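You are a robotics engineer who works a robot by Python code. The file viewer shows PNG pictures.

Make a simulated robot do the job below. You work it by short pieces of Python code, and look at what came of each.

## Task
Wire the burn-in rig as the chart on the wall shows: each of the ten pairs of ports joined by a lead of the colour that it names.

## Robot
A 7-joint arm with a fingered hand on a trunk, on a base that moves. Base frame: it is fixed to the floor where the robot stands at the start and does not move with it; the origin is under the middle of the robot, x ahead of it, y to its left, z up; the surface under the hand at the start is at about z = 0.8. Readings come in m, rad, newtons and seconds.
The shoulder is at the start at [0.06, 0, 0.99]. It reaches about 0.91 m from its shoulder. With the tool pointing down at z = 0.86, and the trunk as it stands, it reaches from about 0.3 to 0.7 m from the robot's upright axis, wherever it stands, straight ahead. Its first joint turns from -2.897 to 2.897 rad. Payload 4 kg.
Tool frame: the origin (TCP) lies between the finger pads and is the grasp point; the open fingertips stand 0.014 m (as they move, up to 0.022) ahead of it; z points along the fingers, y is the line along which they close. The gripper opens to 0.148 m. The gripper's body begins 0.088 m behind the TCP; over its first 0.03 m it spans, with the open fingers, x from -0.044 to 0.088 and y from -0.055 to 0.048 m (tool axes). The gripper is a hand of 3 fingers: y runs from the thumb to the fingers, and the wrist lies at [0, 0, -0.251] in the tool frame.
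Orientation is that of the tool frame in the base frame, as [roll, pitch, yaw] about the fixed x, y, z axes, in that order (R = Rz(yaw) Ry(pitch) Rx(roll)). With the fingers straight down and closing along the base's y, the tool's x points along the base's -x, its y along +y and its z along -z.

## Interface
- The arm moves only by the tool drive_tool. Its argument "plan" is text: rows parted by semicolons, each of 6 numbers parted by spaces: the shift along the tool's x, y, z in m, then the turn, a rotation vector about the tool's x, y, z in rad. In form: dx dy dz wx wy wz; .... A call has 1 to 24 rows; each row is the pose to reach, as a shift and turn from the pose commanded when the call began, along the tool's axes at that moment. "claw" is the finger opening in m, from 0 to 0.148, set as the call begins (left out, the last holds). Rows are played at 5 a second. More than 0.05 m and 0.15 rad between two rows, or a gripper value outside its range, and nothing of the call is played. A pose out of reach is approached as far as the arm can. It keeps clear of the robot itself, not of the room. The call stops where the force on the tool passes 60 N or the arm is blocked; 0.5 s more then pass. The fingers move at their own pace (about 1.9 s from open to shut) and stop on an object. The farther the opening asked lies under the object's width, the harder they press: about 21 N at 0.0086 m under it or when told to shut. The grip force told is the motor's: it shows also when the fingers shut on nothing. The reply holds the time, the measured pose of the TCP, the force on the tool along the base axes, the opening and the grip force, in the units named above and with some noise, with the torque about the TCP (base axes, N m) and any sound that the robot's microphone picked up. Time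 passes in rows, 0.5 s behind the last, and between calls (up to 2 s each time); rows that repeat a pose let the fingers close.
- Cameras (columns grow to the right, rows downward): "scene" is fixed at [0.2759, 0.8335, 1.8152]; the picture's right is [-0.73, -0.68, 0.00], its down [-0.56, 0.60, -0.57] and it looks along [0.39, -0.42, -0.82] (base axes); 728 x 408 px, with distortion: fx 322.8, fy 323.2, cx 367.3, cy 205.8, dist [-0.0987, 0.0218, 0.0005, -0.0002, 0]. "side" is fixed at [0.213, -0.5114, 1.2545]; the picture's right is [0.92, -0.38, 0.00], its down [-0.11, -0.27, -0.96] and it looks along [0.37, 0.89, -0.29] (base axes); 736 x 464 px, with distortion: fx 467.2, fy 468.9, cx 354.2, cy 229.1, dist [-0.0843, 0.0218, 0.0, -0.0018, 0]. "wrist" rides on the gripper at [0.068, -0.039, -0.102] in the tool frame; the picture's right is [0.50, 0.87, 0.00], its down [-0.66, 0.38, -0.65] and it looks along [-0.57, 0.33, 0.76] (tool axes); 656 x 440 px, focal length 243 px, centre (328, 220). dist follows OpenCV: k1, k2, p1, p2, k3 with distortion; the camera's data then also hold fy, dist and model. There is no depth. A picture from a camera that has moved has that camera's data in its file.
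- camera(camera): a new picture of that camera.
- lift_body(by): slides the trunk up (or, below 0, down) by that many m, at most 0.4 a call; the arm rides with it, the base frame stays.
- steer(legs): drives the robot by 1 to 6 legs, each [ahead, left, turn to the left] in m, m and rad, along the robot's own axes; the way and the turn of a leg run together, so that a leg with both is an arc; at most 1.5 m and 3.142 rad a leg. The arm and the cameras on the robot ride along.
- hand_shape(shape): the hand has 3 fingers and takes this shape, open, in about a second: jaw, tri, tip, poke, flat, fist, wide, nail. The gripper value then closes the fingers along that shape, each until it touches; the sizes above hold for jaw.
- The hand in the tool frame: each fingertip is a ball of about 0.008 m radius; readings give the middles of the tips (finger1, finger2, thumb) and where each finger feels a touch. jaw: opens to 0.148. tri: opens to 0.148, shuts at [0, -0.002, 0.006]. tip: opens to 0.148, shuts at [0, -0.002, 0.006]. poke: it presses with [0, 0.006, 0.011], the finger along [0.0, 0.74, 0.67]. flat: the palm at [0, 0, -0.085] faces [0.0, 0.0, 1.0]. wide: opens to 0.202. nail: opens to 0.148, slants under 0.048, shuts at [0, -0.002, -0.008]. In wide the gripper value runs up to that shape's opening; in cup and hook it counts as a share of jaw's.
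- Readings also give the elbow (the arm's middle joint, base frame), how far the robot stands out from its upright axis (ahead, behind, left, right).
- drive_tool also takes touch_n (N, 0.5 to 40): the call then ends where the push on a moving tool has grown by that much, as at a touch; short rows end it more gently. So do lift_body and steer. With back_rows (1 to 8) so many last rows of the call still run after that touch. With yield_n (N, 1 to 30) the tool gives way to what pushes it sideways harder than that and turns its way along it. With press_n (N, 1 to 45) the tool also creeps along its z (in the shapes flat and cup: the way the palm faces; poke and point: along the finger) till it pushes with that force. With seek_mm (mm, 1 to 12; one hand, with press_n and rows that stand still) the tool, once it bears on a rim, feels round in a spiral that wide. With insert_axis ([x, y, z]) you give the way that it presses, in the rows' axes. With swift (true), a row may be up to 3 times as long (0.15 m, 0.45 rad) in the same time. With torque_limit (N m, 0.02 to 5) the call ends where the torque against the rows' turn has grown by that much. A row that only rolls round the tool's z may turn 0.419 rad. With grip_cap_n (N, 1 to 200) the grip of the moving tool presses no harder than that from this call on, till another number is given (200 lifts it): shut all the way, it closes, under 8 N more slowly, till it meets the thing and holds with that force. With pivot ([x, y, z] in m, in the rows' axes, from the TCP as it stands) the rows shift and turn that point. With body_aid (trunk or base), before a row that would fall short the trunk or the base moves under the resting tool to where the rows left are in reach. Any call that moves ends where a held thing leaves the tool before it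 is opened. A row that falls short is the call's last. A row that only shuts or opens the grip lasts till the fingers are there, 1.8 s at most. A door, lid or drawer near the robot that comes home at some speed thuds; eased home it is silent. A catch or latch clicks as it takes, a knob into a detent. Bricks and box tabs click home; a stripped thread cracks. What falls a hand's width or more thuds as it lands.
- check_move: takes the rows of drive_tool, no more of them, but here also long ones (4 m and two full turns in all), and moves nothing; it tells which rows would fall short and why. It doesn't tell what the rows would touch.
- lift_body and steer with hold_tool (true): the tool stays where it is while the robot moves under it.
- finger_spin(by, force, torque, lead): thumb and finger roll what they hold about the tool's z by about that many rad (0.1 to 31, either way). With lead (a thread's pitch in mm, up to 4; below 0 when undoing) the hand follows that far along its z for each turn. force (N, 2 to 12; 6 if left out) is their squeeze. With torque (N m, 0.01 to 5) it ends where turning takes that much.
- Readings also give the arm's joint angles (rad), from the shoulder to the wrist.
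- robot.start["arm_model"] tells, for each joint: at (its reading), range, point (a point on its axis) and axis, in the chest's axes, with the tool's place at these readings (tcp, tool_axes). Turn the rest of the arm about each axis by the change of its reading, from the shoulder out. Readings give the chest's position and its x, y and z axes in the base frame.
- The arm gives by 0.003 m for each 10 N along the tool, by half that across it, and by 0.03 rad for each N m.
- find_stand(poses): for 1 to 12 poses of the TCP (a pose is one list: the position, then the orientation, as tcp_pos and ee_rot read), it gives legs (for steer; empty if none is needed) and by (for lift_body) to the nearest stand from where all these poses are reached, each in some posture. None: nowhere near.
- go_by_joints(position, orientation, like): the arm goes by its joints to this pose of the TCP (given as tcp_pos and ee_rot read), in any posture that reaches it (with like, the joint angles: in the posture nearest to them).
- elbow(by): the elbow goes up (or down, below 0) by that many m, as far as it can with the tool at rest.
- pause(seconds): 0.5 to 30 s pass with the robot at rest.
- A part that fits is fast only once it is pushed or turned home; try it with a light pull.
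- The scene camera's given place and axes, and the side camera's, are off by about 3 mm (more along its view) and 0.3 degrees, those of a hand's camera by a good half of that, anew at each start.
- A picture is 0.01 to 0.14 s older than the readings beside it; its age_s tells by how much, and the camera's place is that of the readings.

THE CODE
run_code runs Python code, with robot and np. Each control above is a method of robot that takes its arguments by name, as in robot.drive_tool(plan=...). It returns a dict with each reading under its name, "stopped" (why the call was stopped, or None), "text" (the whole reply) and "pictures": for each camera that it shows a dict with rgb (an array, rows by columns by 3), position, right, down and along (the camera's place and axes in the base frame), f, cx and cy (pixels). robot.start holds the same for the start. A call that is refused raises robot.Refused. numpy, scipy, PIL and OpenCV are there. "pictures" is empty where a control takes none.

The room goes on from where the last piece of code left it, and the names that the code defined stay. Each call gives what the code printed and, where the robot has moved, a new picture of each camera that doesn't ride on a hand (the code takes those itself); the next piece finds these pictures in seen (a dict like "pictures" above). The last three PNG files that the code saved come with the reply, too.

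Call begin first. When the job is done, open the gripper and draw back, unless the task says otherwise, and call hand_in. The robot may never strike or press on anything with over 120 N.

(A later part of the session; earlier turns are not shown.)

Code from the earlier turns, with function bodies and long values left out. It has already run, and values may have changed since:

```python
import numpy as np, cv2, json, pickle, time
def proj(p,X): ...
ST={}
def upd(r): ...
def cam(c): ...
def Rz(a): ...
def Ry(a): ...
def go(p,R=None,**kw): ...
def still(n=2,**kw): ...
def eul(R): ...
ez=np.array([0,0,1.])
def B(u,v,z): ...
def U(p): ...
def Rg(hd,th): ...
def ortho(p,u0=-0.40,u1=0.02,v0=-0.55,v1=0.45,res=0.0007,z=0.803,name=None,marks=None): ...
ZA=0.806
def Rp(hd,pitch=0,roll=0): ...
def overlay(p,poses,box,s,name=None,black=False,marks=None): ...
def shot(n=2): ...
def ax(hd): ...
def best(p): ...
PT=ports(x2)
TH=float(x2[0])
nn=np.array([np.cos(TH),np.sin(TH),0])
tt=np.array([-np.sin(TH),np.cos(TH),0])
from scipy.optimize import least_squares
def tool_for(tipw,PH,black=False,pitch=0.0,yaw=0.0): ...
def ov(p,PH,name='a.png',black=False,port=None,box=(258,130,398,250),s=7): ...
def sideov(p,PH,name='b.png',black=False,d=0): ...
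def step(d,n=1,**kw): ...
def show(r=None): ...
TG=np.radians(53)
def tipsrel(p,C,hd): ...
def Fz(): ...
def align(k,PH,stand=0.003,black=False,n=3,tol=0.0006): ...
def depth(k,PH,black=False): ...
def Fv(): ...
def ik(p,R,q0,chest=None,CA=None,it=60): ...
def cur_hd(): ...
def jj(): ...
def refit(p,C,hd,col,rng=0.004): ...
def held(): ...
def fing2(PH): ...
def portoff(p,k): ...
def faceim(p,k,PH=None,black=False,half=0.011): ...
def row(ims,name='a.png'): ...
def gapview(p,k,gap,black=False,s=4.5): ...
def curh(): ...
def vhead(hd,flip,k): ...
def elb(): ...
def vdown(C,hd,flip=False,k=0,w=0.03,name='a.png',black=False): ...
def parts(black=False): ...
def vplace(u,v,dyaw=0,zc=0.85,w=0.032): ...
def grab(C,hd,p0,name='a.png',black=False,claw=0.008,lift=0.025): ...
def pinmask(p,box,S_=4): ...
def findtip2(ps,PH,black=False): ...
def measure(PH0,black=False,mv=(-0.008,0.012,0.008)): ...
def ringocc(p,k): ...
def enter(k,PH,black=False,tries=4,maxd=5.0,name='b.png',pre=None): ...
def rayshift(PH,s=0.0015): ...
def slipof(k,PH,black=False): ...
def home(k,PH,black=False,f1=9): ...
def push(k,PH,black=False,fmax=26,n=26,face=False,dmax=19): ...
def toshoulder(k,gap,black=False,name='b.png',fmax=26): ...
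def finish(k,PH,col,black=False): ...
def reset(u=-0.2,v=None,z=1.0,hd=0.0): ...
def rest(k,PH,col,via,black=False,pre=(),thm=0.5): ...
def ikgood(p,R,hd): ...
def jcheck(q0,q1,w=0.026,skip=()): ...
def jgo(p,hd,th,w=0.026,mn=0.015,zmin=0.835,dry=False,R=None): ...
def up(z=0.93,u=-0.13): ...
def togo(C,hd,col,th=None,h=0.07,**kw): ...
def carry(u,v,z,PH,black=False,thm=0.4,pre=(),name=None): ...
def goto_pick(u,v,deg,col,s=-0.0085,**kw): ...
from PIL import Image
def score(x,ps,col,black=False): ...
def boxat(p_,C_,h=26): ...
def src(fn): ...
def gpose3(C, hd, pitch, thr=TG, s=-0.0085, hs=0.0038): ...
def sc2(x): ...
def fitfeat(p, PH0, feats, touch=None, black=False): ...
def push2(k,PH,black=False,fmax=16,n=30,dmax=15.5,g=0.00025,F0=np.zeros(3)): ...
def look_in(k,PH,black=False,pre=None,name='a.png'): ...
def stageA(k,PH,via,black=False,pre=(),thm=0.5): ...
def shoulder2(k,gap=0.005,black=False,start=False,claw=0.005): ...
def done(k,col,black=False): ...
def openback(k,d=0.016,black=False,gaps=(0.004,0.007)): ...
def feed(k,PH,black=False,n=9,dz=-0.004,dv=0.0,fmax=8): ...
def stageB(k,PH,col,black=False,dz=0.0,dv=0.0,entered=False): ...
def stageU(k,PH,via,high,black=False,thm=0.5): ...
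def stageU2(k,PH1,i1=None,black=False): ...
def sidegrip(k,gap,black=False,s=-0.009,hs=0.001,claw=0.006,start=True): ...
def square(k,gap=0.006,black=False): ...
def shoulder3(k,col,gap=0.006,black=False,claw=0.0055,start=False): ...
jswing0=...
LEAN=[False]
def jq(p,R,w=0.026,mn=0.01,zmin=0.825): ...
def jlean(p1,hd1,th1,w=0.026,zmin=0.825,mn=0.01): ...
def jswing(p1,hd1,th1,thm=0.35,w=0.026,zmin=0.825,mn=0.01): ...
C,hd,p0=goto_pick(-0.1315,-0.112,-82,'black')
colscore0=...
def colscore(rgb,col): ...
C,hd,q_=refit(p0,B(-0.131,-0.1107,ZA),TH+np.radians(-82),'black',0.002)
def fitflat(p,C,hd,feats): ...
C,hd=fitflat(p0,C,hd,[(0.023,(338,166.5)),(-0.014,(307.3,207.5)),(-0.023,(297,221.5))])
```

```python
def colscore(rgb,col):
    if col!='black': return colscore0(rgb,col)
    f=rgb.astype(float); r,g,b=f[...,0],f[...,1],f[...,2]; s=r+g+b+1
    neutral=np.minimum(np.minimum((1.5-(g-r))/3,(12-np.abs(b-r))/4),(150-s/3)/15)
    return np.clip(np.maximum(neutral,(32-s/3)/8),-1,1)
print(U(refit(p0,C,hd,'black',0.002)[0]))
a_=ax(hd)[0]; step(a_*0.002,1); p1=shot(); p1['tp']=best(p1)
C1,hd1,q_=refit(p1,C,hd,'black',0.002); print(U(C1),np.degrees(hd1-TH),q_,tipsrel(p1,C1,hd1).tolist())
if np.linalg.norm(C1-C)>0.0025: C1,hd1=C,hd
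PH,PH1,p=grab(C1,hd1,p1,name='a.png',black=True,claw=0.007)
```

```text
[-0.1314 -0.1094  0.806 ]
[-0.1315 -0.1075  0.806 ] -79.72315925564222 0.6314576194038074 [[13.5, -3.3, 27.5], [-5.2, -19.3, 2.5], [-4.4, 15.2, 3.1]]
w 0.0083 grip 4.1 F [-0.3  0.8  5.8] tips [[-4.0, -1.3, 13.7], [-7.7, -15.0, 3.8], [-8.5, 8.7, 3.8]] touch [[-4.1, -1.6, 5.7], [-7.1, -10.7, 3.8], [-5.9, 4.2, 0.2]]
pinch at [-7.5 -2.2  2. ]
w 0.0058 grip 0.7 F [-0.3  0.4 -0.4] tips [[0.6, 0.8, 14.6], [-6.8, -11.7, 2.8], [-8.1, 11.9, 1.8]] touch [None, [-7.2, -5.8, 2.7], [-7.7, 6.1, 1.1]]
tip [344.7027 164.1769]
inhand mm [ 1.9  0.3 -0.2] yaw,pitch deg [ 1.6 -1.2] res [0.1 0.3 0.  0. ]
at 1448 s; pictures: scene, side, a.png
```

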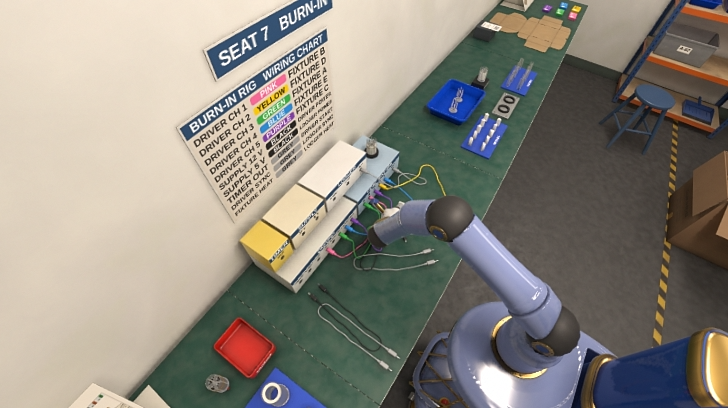

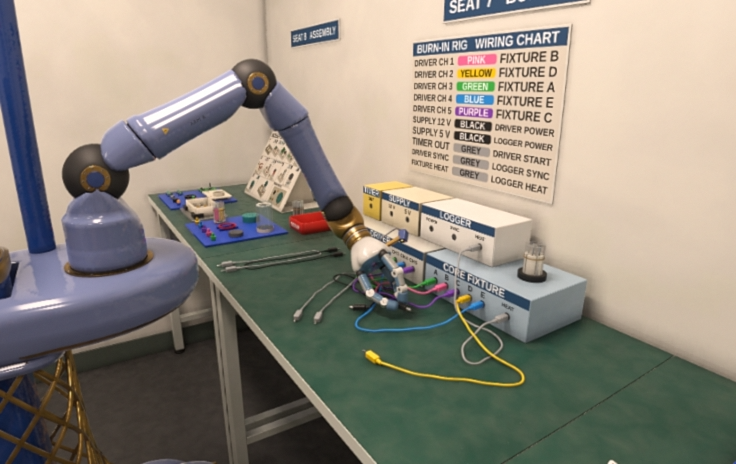

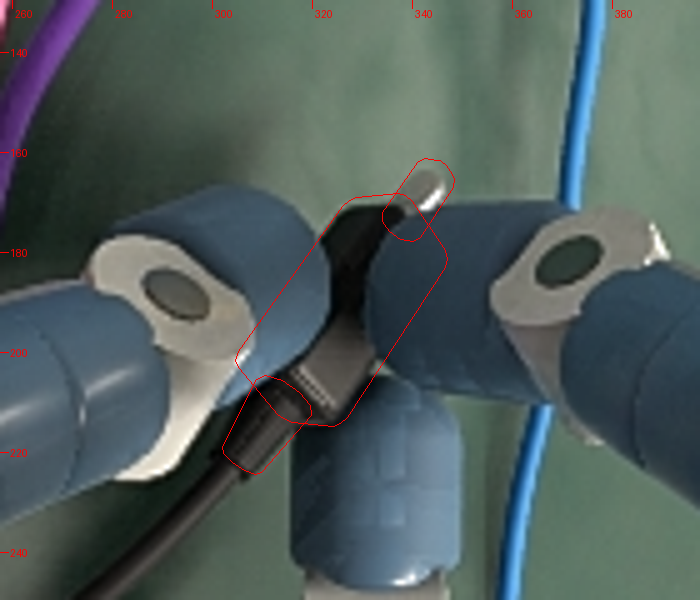

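```python
still(4,claw=0.003); fing2(PH); still(3); fing2(PH)
p=shot(0); ov(p,PH,'a.png',True,s=5)
```

```text
w 0.0044 grip 3.8 F [-0.3  0.3 -0. ] tips [[-5.5, 0.5, 13.2], [-7.0, -11.8, 3.6], [-7.3, 11.4, 1.9]] touch [[-2.3, -0.9, 5.7], [-6.7, -6.7, 3.3], [-7.3, 6.6, 2.0]]
w 0.0029 grip 1.0 F [-0.3  0.4  0. ] tips [[-3.6, 0.4, 11.4], [-5.7, -12.9, 3.8], [-7.3, 11.4, 1.9]] touch [None, [-6.2, -6.2, 3.4], [-7.1, 5.4, 2.0]]
at 1450 s; pictures: scene, side, a.png
```

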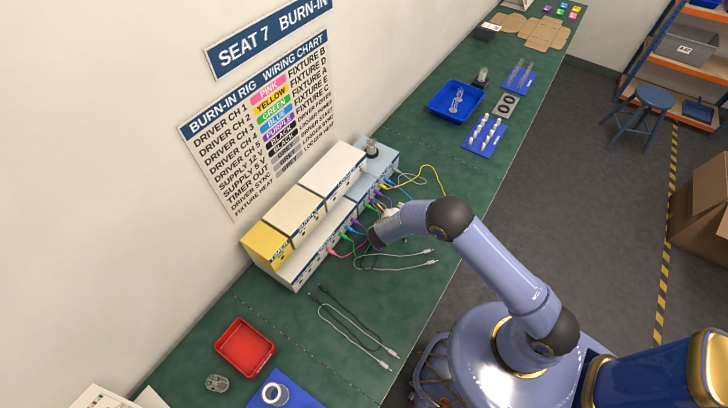

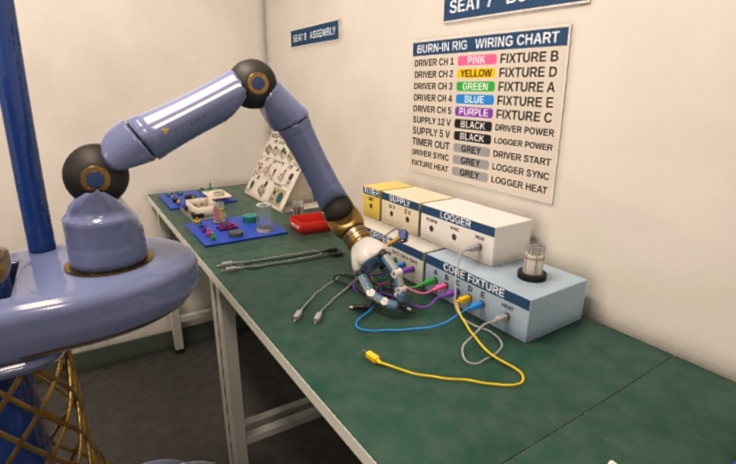

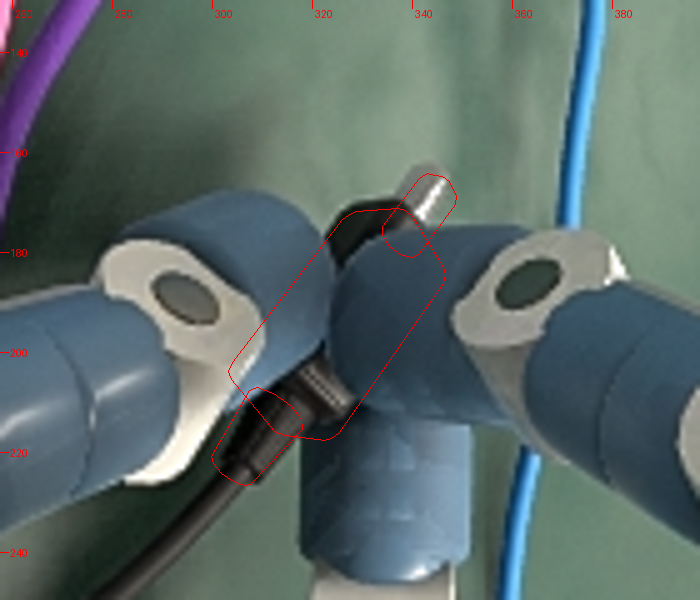

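```python
def setdown(claw=0.025,h=0.03):
    step(-ez*(ST['p'][2]-0.827),4)
    for i in range(10):
        step(-ez*0.0012,1)
        if Fz()>2: break
    still(3,claw=0.018); still(3,claw=claw); show()
setdown()
p1=shot(); p1['tp']=best(p1)
overlay(p1,[(C,Rp(hd))],(258,140,378,250),6,'a.png',True); print(tipsrel(p1,C,hd).tolist())
```

```text
t 1459.3 uvz [-0.1352 -0.1051  0.8195] F [-0.9 -0.2  4.9] w 0.0245 grip 0.1 stop  {} touch [0, 1, 1]
[[8.1, -2.0, 26.4], [-10.3, -19.6, 2.8], [-10.3, 16.0, 2.6]]
at 1460 s; pictures: scene, side, a.png
```

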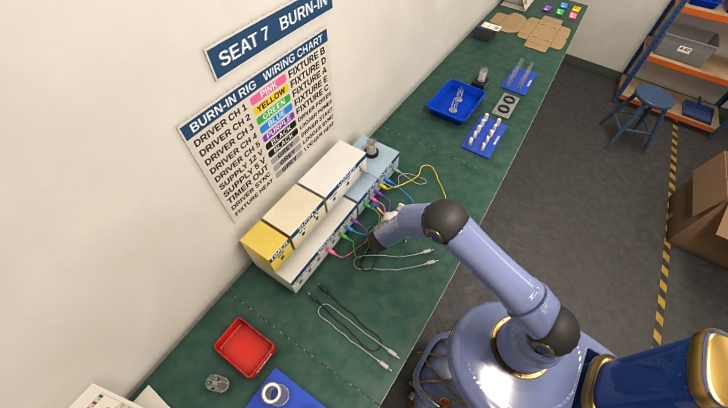

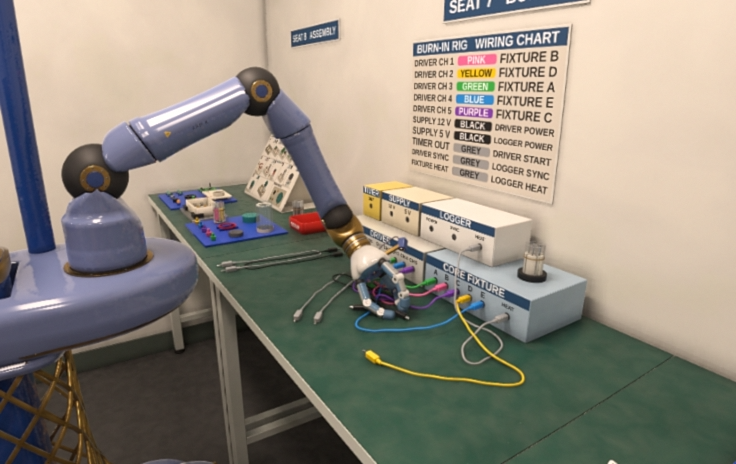

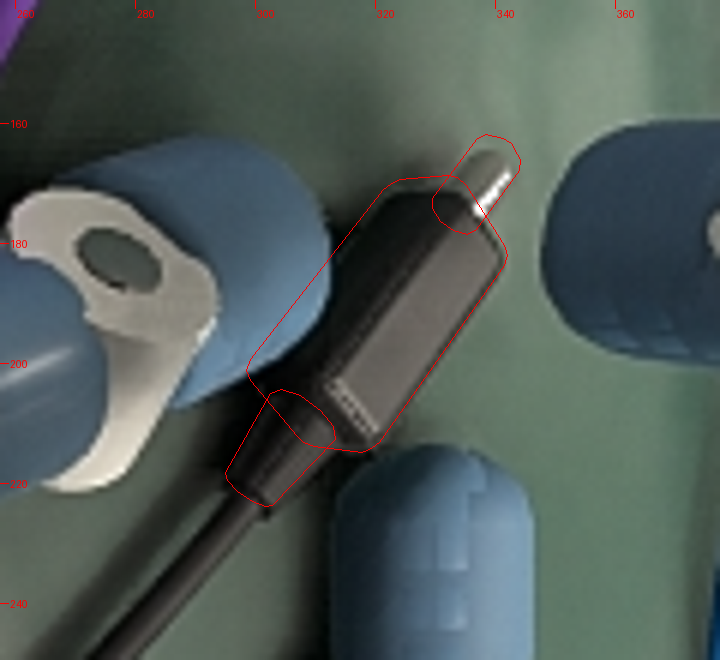

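```python
C,hd=fitflat(p1,C,hd,[(0.023,(340,167.3)),(-0.014,(309.5,208)),(-0.023,(298.5,222.3))])
def centre(C,hd,p1,s=-0.0095,l0=0.0004):
    T=np.mean([tipsrel(p1,C,hd) for _ in range(1)],0)*1e-3; a_,l_=ax(hd)
    e=a_*(s-(T[1,0]+T[2,0])/2)+l_*(l0-(T[1,1]+T[2,1])/2); print('shift',(e@a_*1e3).round(1),(e@l_*1e3).round(1))
    step(e+0.001*ez,1); step(-0.001*ez,1); p2=shot(); p2['tp']=best(p2); print(tipsrel(p2,C,hd).tolist()); return p2
p2=centre(C,hd,p1)
i1=overlay(p2,[(C,Rp(hd))],(258,130,398,250),5,None,True)
PH,PH1,p=grab(C,hd,p2,name='a.png',black=True,claw=0.007)
row([i1,Image.open('a.png').copy()])
```

```text
res [ 1.  -0.7 -1.3  1.5  0.6 -0.9]
shift 0.7 1.8
[[8.2, 1.3, 28.5], [-10.7, -17.1, 3.8], [-10.8, 19.4, 4.2]]
w 0.0127 grip 14.5 F [-0.4  1.3  7.7] tips [[-4.7, 0.8, 12.3], [-7.1, -11.3, 3.8], [-7.8, 10.8, 2.4]] touch [[-1.1, -0.3, 5.2], [-6.9, -7.0, 3.5], [-7.8, 5.0, 3.7]]
pinch at [-6.4  0.1  0.8]
w 0.0061 grip 0.4 F [-0.4  0.1  0.2] tips [[1.2, 0.8, 13.5], [-5.4, -11.6, 1.7], [-6.4, 12.5, -0.2]] touch [None, [-5.4, -6.6, 1.0], [-6.7, 5.4, -0.4]]
tip [345.8503 161.4816]
inhand mm [ 4.5  0.6 -0.4] yaw,pitch deg [ 3.6 -2.1] res [0.3 0.8 0.  0. ]
at 1472 s; pictures: scene, side, a.png
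```

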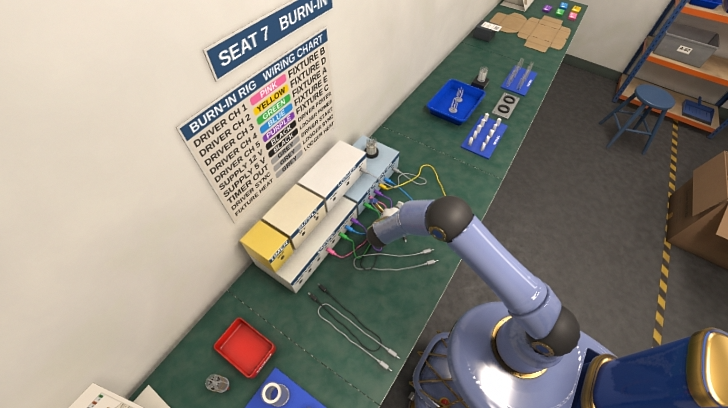

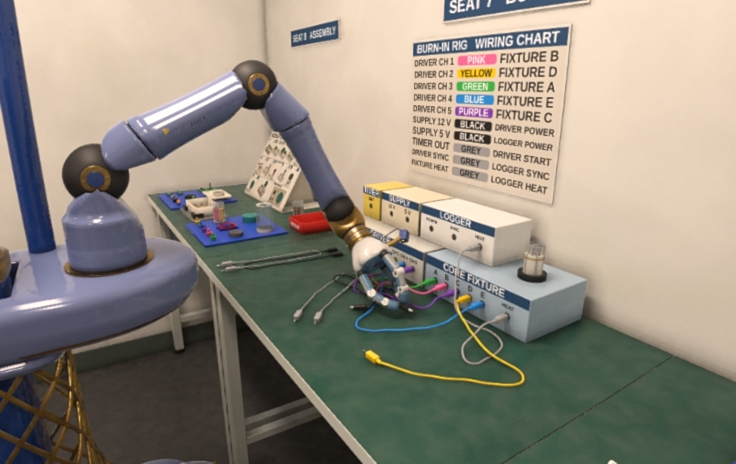

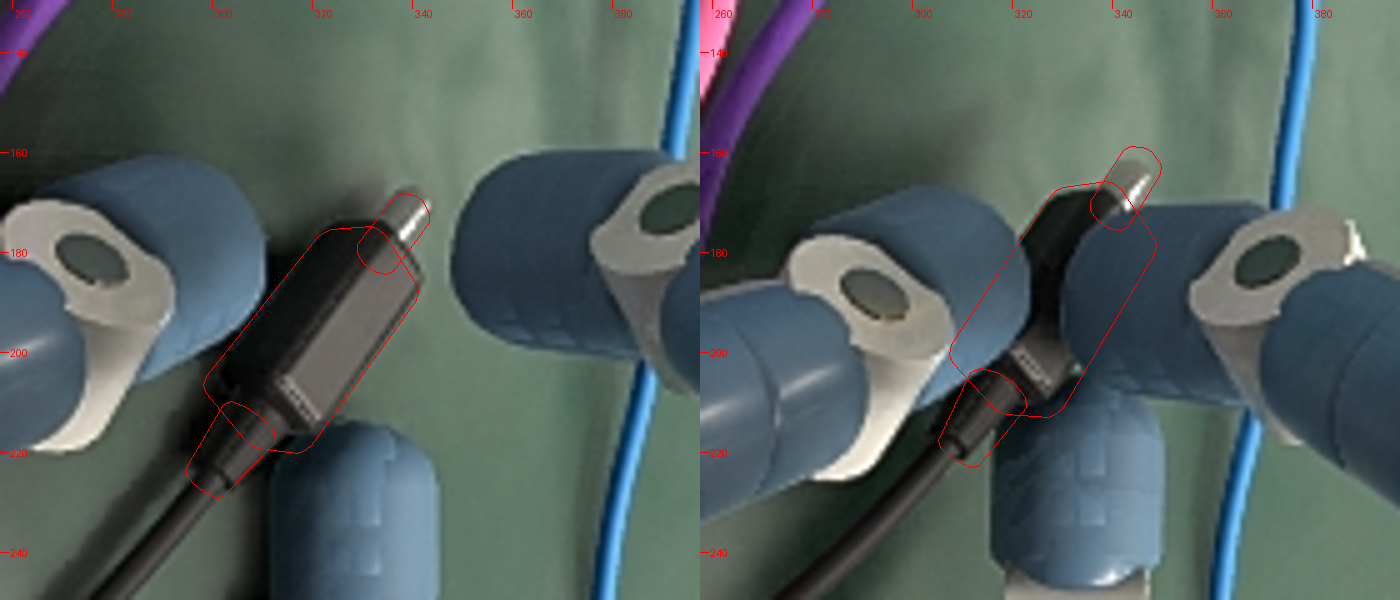

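```python
still(4,claw=0.0038); fing2(PH)
for i in range(4):
    step(-0.02*tt-0.008*nn+0.008*ez,4); print(Fv(),held())
    if not held(): break
p=shot(); fing2(PH); ov(p,PH,'b.png',True,s=5)
ortho(cam('scene'),name='a.png',v0=-0.5,v1=0.42); src(held)
```

```text
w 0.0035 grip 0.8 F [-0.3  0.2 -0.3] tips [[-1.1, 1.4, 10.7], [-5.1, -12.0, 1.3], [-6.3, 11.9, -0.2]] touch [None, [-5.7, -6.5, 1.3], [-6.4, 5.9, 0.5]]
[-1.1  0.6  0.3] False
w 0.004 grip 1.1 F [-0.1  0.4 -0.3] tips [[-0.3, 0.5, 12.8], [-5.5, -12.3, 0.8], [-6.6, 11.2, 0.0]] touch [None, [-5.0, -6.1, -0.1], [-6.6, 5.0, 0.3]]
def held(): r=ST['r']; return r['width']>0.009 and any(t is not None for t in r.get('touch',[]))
at 1475 s; pictures: scene, side, b.png, a.png
```

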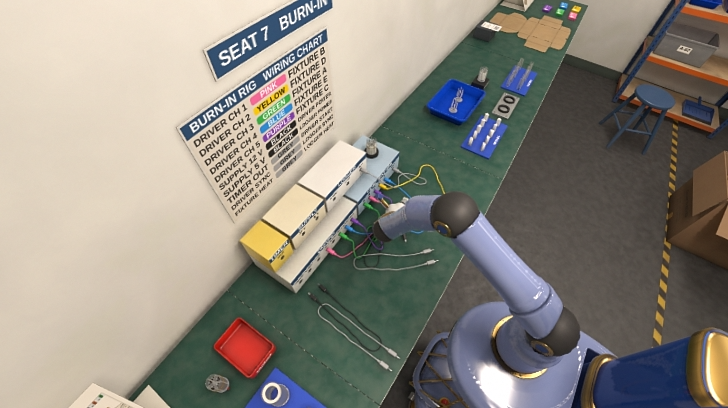

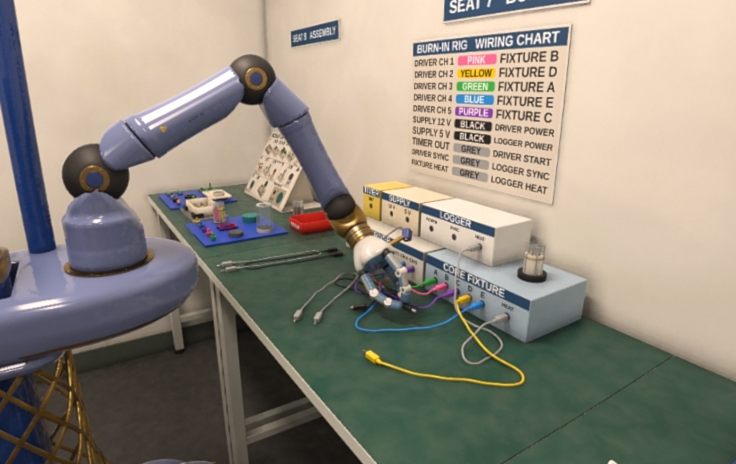

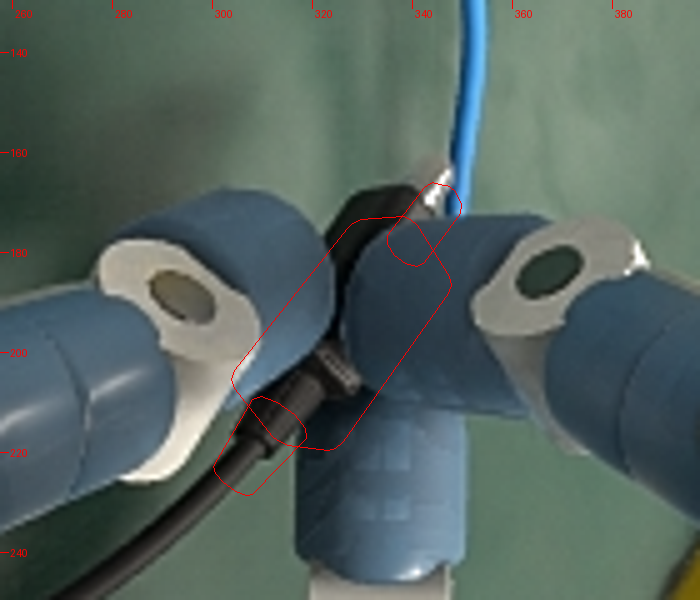

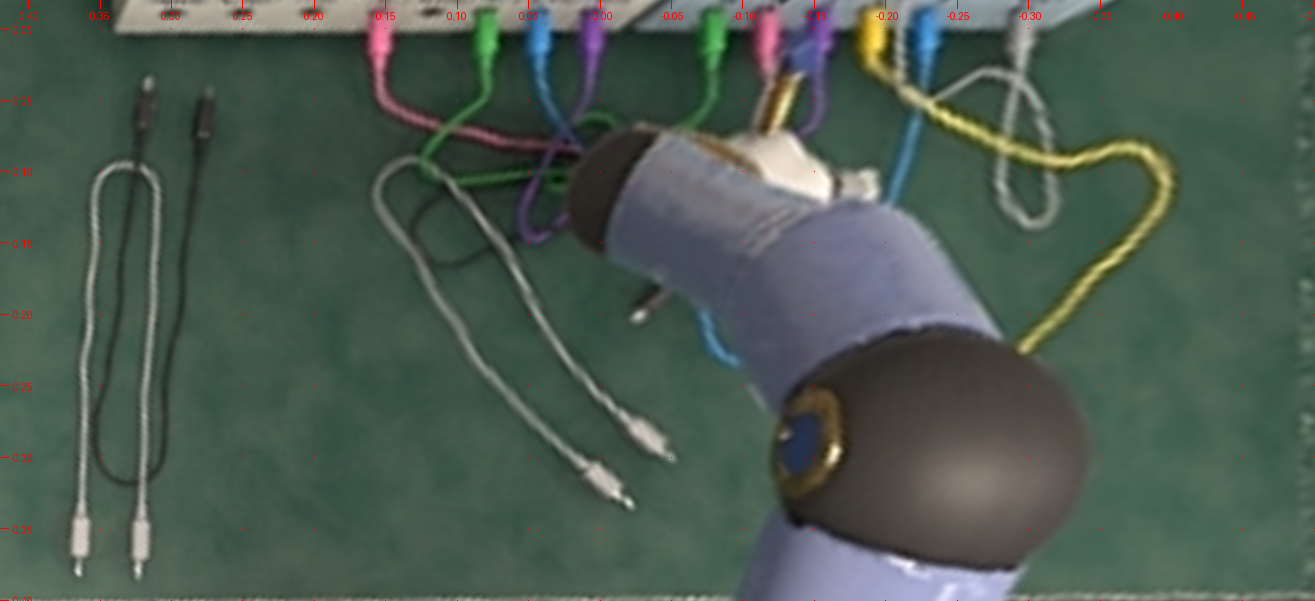

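```python
def held():
    t=ST['r'].get('touch') or [None]*3
    return len(t)==3 and t[1] is not None and t[2] is not None
PH=PH1
for i in range(4):
    step(-0.02*tt-0.008*nn+0.008*ez,4); print(Fv(),held())
    if not held(): break
assert held()
PH1,i1=stageU('LPOW',PH,(-0.17,-0.07,0.88),(-0.13,-0.02,1.0),True)
LEAN[0]=False
ortho(cam('scene'),name='a.png',v0=-0.5,v1=0.42)
```

```text
[0.2 1.  0.2] True
[-0.2  0.9 -0.7] True
[-0.6 -0.1 -0.7] True
[-0.8  0.9 -0.6] True
w 0.0036 grip 0.3 F [-0.8 -1.3  0. ] tips [[-4.2, -0.1, 14.1], [-11.3, -12.5, 1.4], [-10.5, 12.1, -0.1]] touch [None, [-10.8, -6.7, 0.9], [-10.3, 5.3, 0.8]]
q [0.707, 0.703, 0.038, 2.236, -0.794, -0.757, 1.203] elbow [-0.46 -0.01  1.34]
w 0.0037 grip 0.6 F [ 0.4  0.  -1.3] tips [[-4.2, -0.1, 14.1], [-11.3, -12.5, 1.4], [-10.5, 12.1, -0.1]] touch [None, [-10.2, -7.9, 1.2], [-10.8, 5.1, 0.6]]
w 0.0037 grip 0.5 F [-0.7 -0.1 -0.8] tips [[-4.2, -0.1, 14.1], [-11.3, -12.5, 1.4], [-10.5, 12.1, -0.1]] touch [None, [-10.8, -6.6, 1.5], [-10.8, 5.5, 0.2]]
tip [348.85   161.2398]
pinch at [-10.5  -0.7   0.9]
inhand mm [ 1.1 -0.   0.2] yaw,pitch deg [-0.   1.8] res [-0.1  0.1  0.   0. ]
at 1493 s; pictures: scene, side, c.png, a.png
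```

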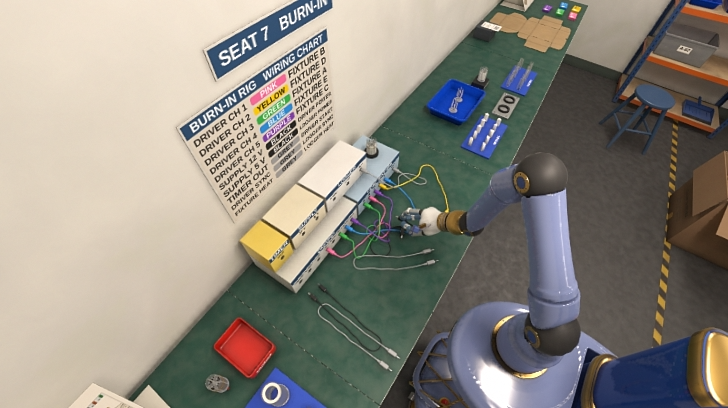

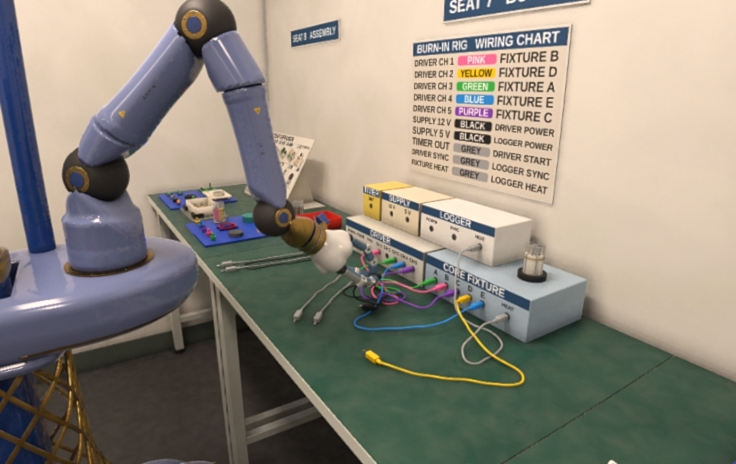

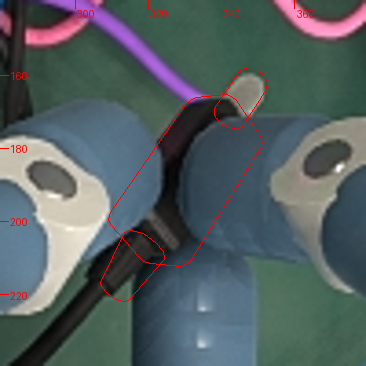

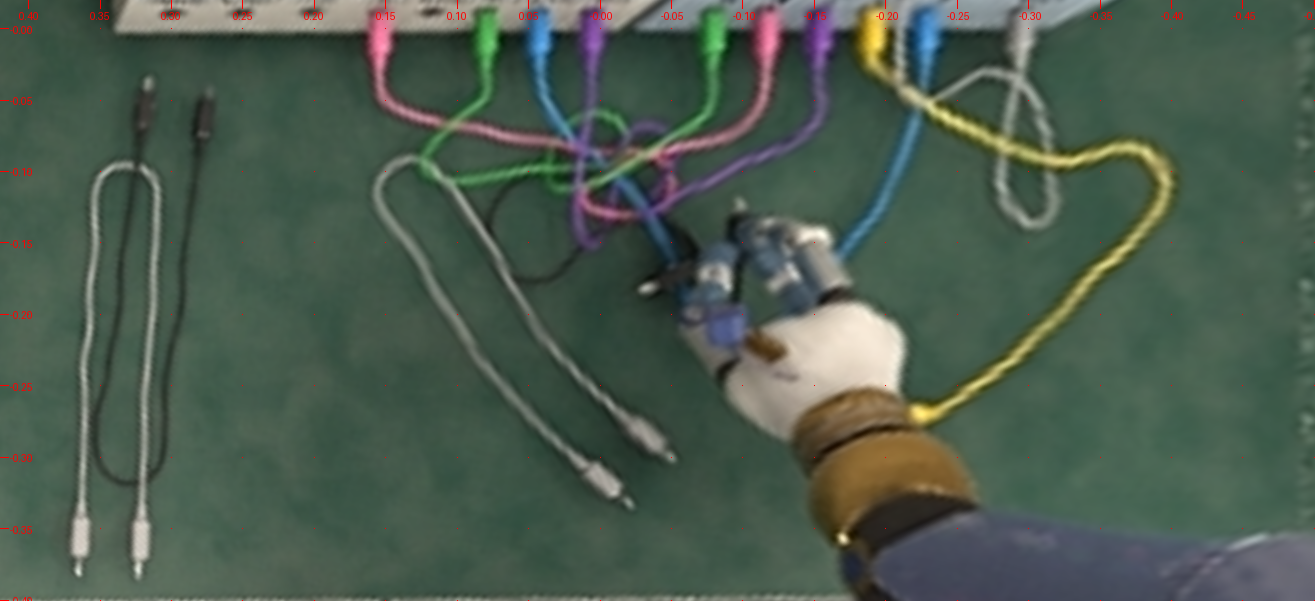

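```python
PH1=rayshift(PH1,-0.0008)
p=stageU2('LPOW',PH1,i1,True)
```

```text
port seen off [ 0.  -0.4 -0.4] tip err [-3.4 -0.6  0.1]
port seen off [ 0.  -0.8  0.2] tip err [-0.   0.4  0. ]
t 1498.5 uvz [0.0181 0.0261 0.9358] F [-0.3 -0.2 -0.1] w 0.004 grip 0.5 stop  {} touch [0, 1, 1]
w 0.004 grip 0.1 F [-0.5 -0.2 -0.6] tips [[-5.4, 1.0, 14.3], [-12.9, -11.5, 1.8], [-12.1, 13.1, 0.3]] touch [None, [-12.6, -5.1, 1.1], [-12.4, 5.7, 1.1]]
at 1499 s; pictures: scene, side, a.png
```

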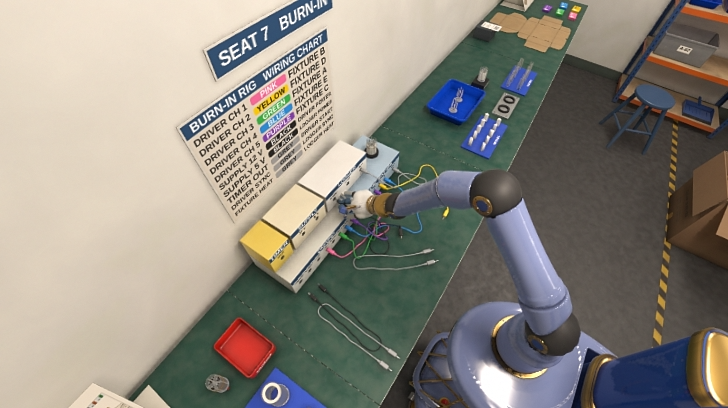

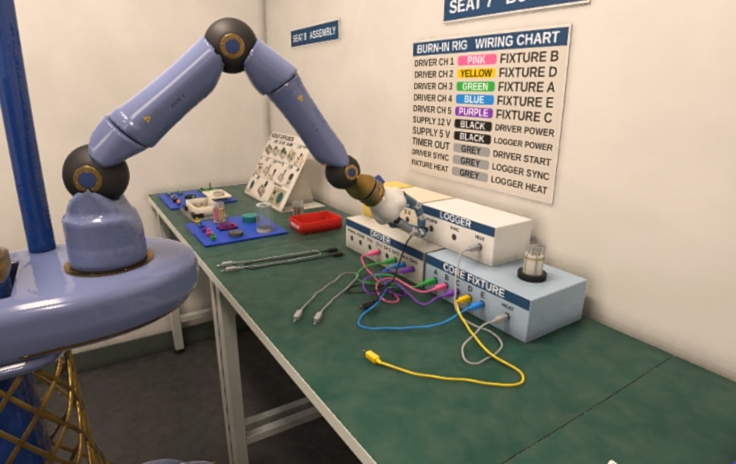

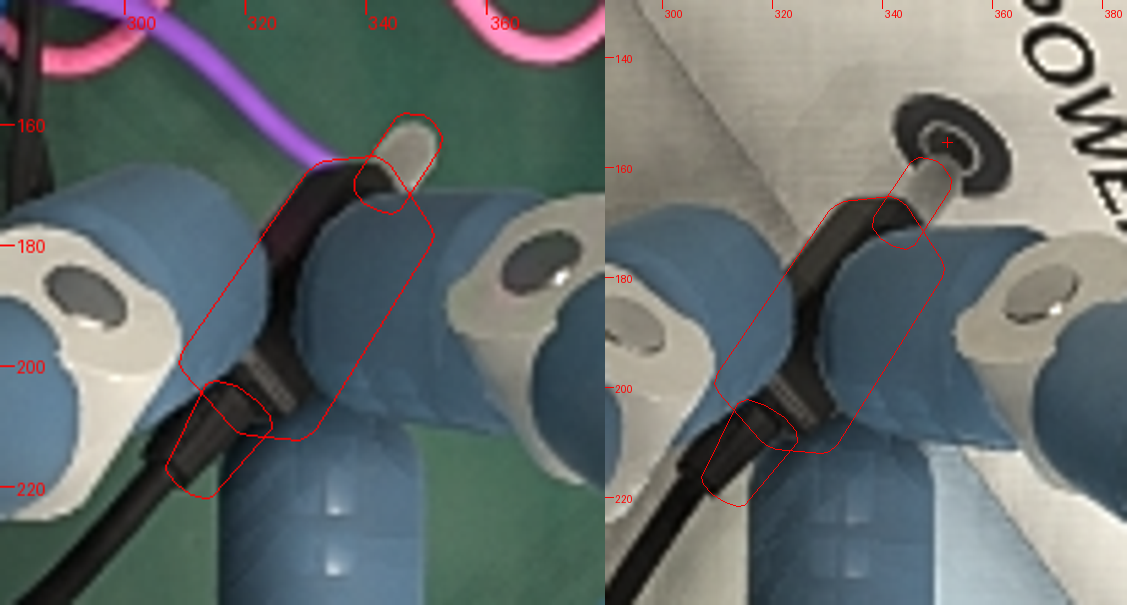

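```python
def fitfeat(p,PH0,feats,touch=None,black=False):
    L=0.024 if black else 0.027
    def mk(x): return (PH0[0]+PH0[1]@x[:3], PH0[1]@Rz(x[3])@Ry(-x[4]))
    def res(x):
        P=mk(x); C_=p['tp']+p['tR']@P[0]; a=p['tR']@P[1][:,0]; r=[]
        for s,uv in feats: r+=list((np.ravel(proj(p,C_+s*a))-np.array(uv))/0.8)
        r+=[(x[1]-0.009*x[3])/0.0007,(x[2]-0.009*x[4])/0.002,x[0]/0.004,x[3]/0.12,x[4]/0.25]
        if touch is not None: r.append((U(C_+a*(L-0.0005))[0]-touch)/0.0007)
        return r
    s=least_squares(res,np.zeros(5),x_scale=[.001]*3+[.03]*2)
    P=mk(s.x); a=p['tR']@P[1][:,0]; C_=p['tp']+p['tR']@P[0]
    print('d',(s.x[:3]*1e3).round(1),np.degrees(s.x[3:]).round(1),'res',np.round(s.fun,1),'axis yaw,pitch',np.degrees([np.arctan2(a@tt,a@nn),np.arcsin(a[2])]).round(1),'tip',U(C_+a*L))
    return P
PH2=fitfeat(p,PH1,[(0.0225,(349.3,162)),(-0.014,(317.3,202.5)),(-0.023,(306,215.5))],black=True)
def reaim(k,PH,black=False):
    G,R=tool_for(PT[k]-0.006*nn,PH,black); go(G,R,step=0.004,astep=0.04,quiet=True)
    align(k,PH,0.003,black,n=3); return look_in(k,PH,black)
p=reaim('LPOW',PH2,True); i1=Image.open('a.png').copy()
ok=enter('LPOW',PH2,True,name='c.png',tries=3); print(ok)
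p=look_in('LPOW',PH2,True,pre=i1)
```

```text
d [ 1.4  0.1 -1.9] [-3.   3.8] res [ 0.3 -0.  -1.2  1.2  1.4 -0.7  0.8 -1.2  0.3 -0.4  0.3] axis yaw,pitch [-2.8  3.6] tip [0.0571 0.0227 0.9256]
port seen off [ 0.   1.4 -0.2] tip err [-2.6 -0.1 -0.6]
port seen off [-0.   0.7  0.2] tip err [-0.4  0.3  0.3]
w 0.004 grip 0.1 F [-0.5 -0.1 -0.3] tips [[-5.7, 0.5, 16.6], [-13.4, -12.3, 4.6], [-14.0, 12.3, 3.1]] touch [None, [-13.8, -6.6, 4.1], [-13.6, 4.6, 3.4]]
depth 1.0 [-1.1 -0.1 -0.5] miss v,z [-0.3  0.5] ring 0.89
depth 1.8 [-1.6 -0.3 -0.5] miss v,z [1.1 1.5] ring 0.75
depth 2.5 [-0.7  0.1 -0.3] miss v,z [0.1 1. ] ring 0.81
False
w 0.004 grip 0.5 F [-0.8 -0.1 -0.6] tips [[-5.7, 0.5, 16.6], [-13.9, -12.1, 3.4], [-14.0, 12.3, 3.1]] touch [None, [-13.9, -6.4, 3.0], [-13.5, 5.2, 3.1]]
at 1514 s; pictures: scene, side, c.png, a.png
```

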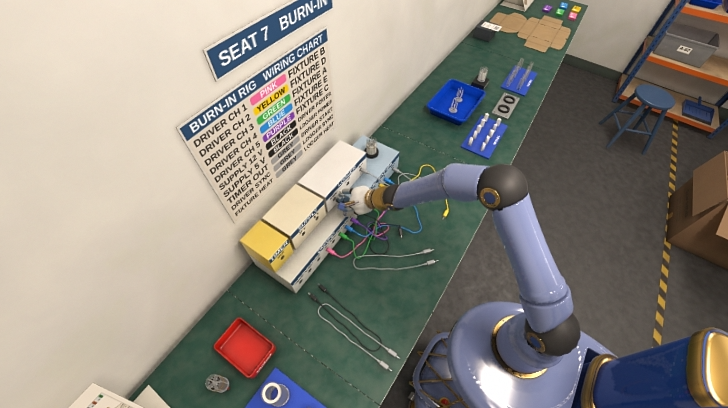

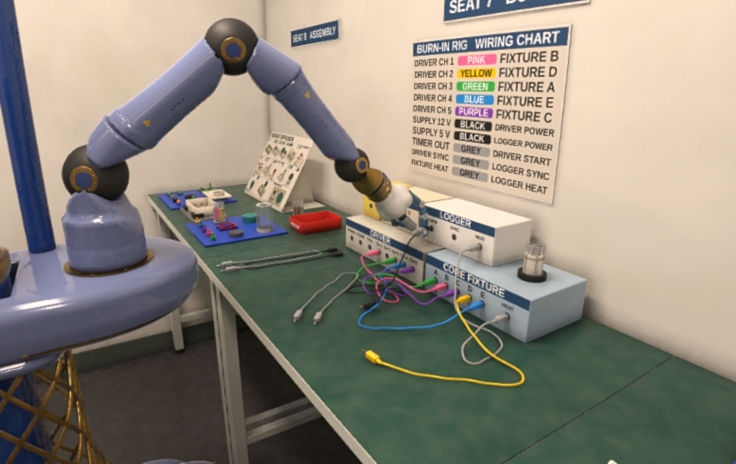

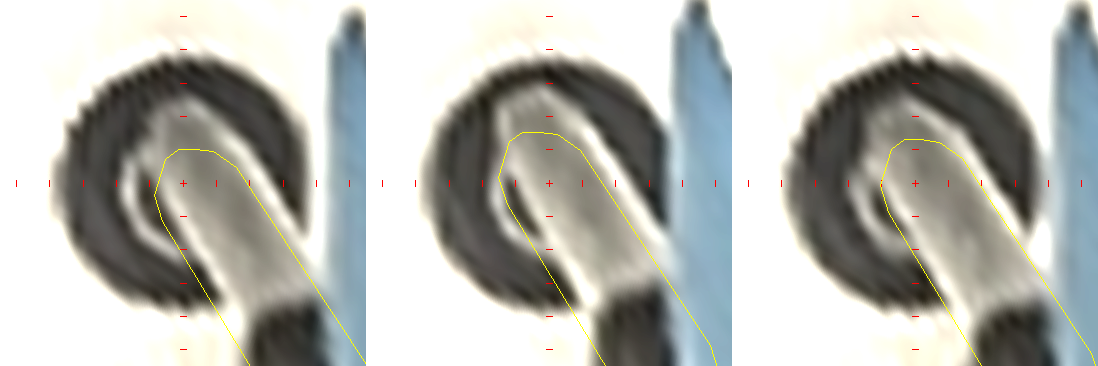

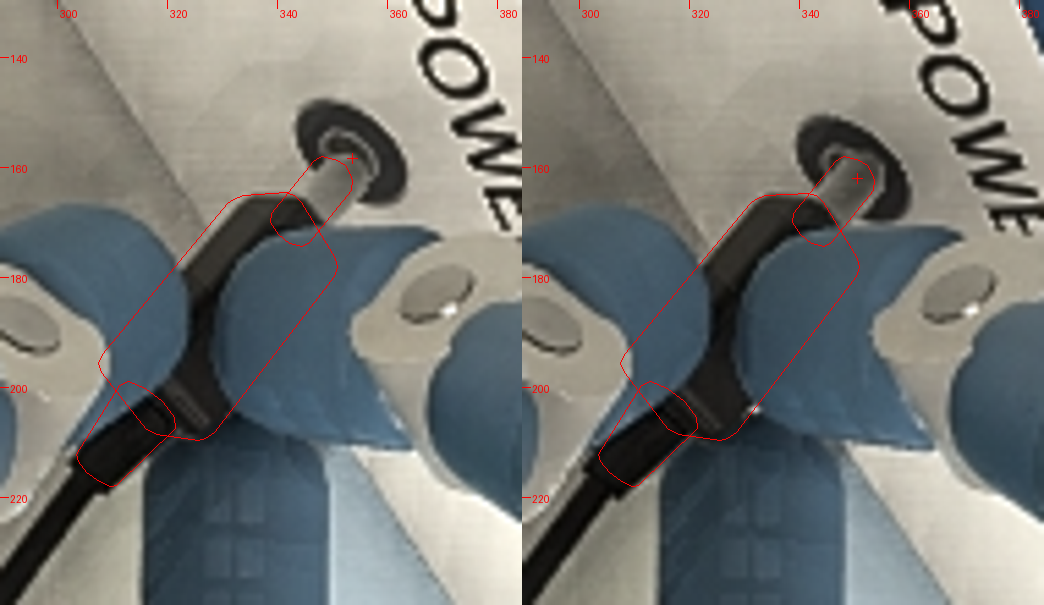

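```python
def probe(k,PH,dv,dz,black=False,back=0.0025,fw=0.0055,tn=2.5):
    step(-nn*back,1); step(tt*dv+ez*dz,1)
    r=step(nn*(back+fw-0.0025),int((back+fw)/0.0007),touch_n=tn); st=r['stopped']; still(2); p=shot(0)
    print('depth',round(depth(k,PH,black),1),Fv(),st)
    return p,faceim(p,k,PH,black)
p,i1=probe('LPOW',PH2,0.0,-0.0028,True)
row([i1.resize((605,605)),ov(p,PH2,None,True,'LPOW',box=(290,130,385,240),s=5.5)])
```

```text
depth 2.8 [-0.6 -0.4 -0.6] None
at 1519 s; pictures: scene, side, a.png
```

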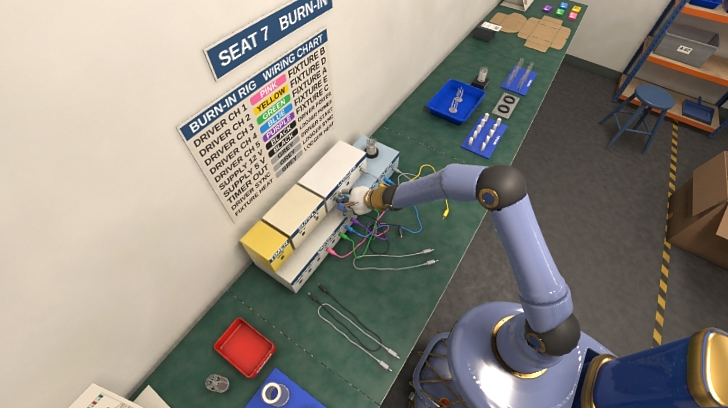

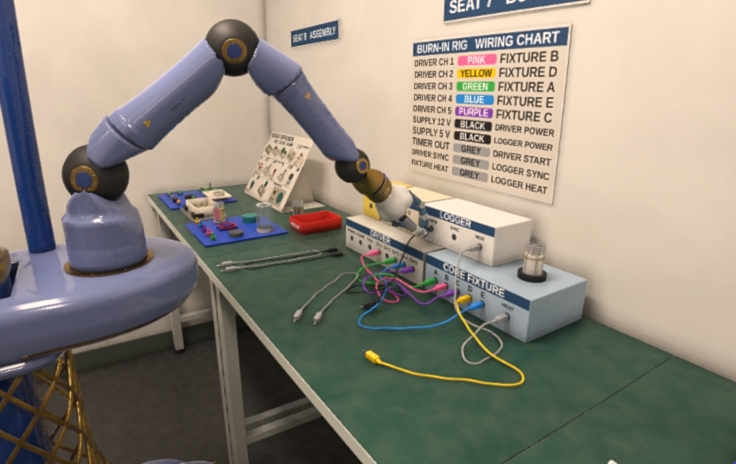

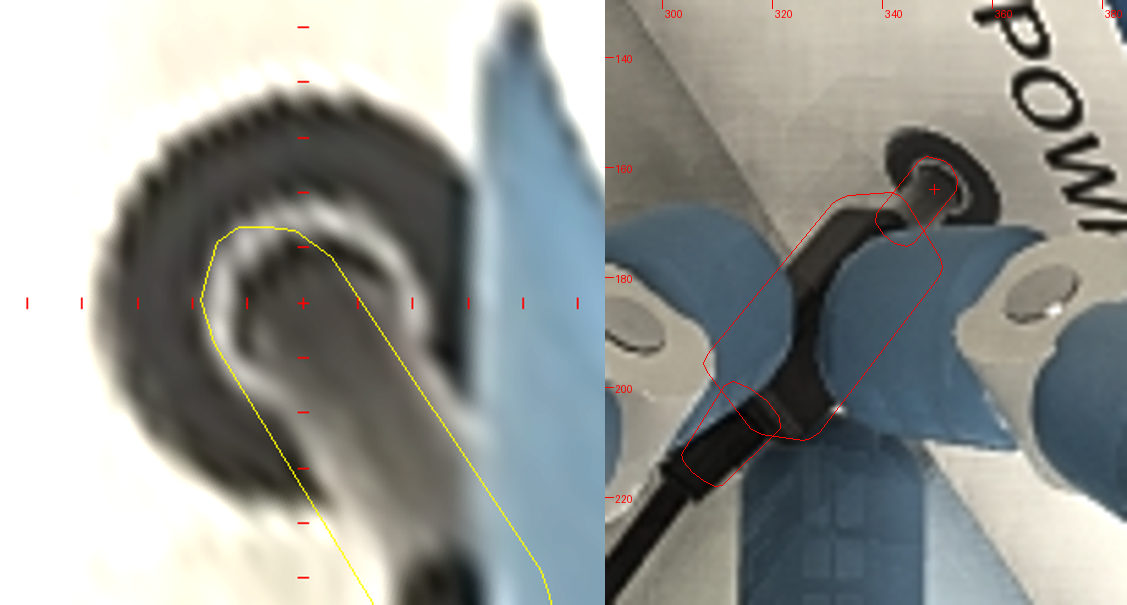

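```python
feed('LPOW',PH2,True,n=4,dz=0.0)
p=shot(); row([faceim(p,'LPOW',PH2,True).resize((605,605)),ov(p,PH2,None,True,'LPOW',box=(290,130,385,240),s=5.5)]); fing2(PH2)
```

```text
4.2:-3,-0.2,-0.4 | 5.7:-4,1.0,-0.6 | 5.6:-4,-0.4,-0.7 | 10.0:-2,-0.0,0.1
w 0.0037 grip 0.7 F [-2.7 -0.6 -0.2] tips [[-5.7, 0.5, 16.6], [-13.2, -11.6, 4.2], [-13.3, 11.2, 3.8]] touch [None, [-14.0, -6.7, 3.1], [-13.0, 5.7, 3.9]]
at 1522 s; pictures: scene, side, a.png
```

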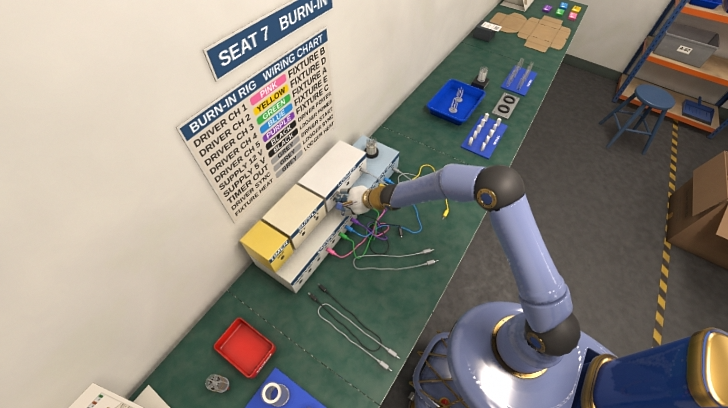

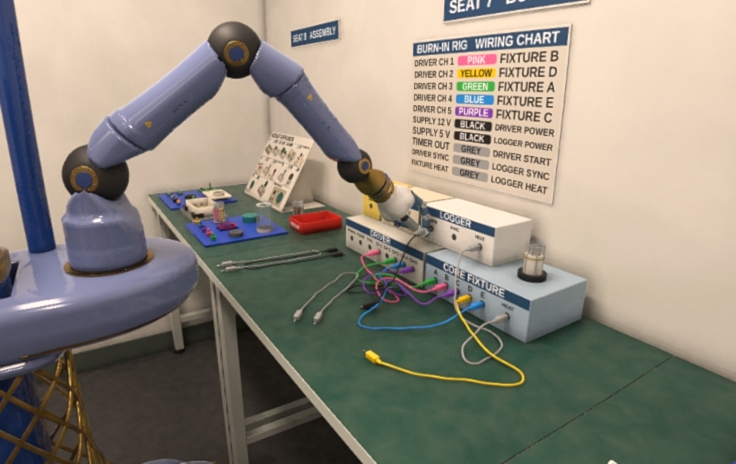

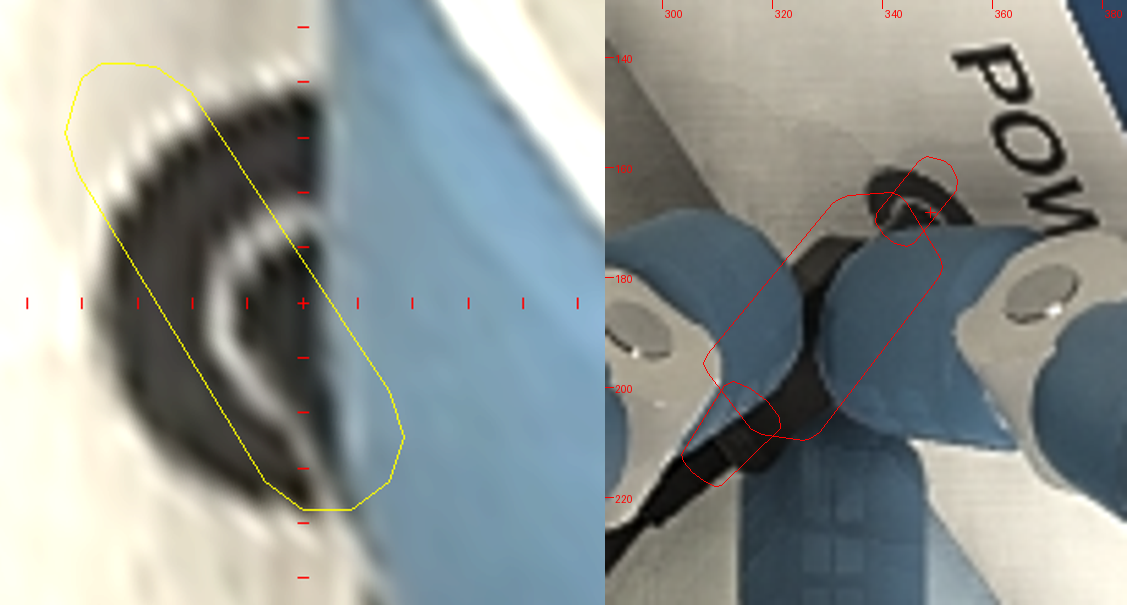

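```python
def bright(p,g=0.6):
    q=dict(p); q['rgb']=(255*(p['rgb']/255.)**g).astype(np.uint8); return q
pb=bright(p)
row([gapview(pb,'LPOW',0.009,True,s=7)],'a.png'); sideov(p,PH2,'b.png',True); print(portoff(p,'LPOW')); src(gapview); src(portoff)
```

```text
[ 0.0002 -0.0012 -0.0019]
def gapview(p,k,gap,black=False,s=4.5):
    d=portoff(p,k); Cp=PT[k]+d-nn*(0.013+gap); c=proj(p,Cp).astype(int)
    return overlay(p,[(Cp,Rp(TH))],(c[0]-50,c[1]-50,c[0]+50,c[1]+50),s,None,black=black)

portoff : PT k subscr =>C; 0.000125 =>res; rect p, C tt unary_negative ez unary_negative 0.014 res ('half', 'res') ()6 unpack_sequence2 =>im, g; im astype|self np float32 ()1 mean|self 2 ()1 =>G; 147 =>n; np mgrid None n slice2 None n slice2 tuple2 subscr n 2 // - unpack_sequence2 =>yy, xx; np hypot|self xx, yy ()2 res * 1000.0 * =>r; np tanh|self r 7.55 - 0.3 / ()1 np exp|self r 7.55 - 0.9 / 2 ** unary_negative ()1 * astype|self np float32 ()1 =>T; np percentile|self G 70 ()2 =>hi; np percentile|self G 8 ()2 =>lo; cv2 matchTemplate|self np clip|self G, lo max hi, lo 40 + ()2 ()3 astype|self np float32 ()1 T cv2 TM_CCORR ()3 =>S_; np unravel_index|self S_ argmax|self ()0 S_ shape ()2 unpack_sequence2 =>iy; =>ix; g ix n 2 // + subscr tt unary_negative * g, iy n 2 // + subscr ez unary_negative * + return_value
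at 1522 s; pictures: a.png, b.png
```

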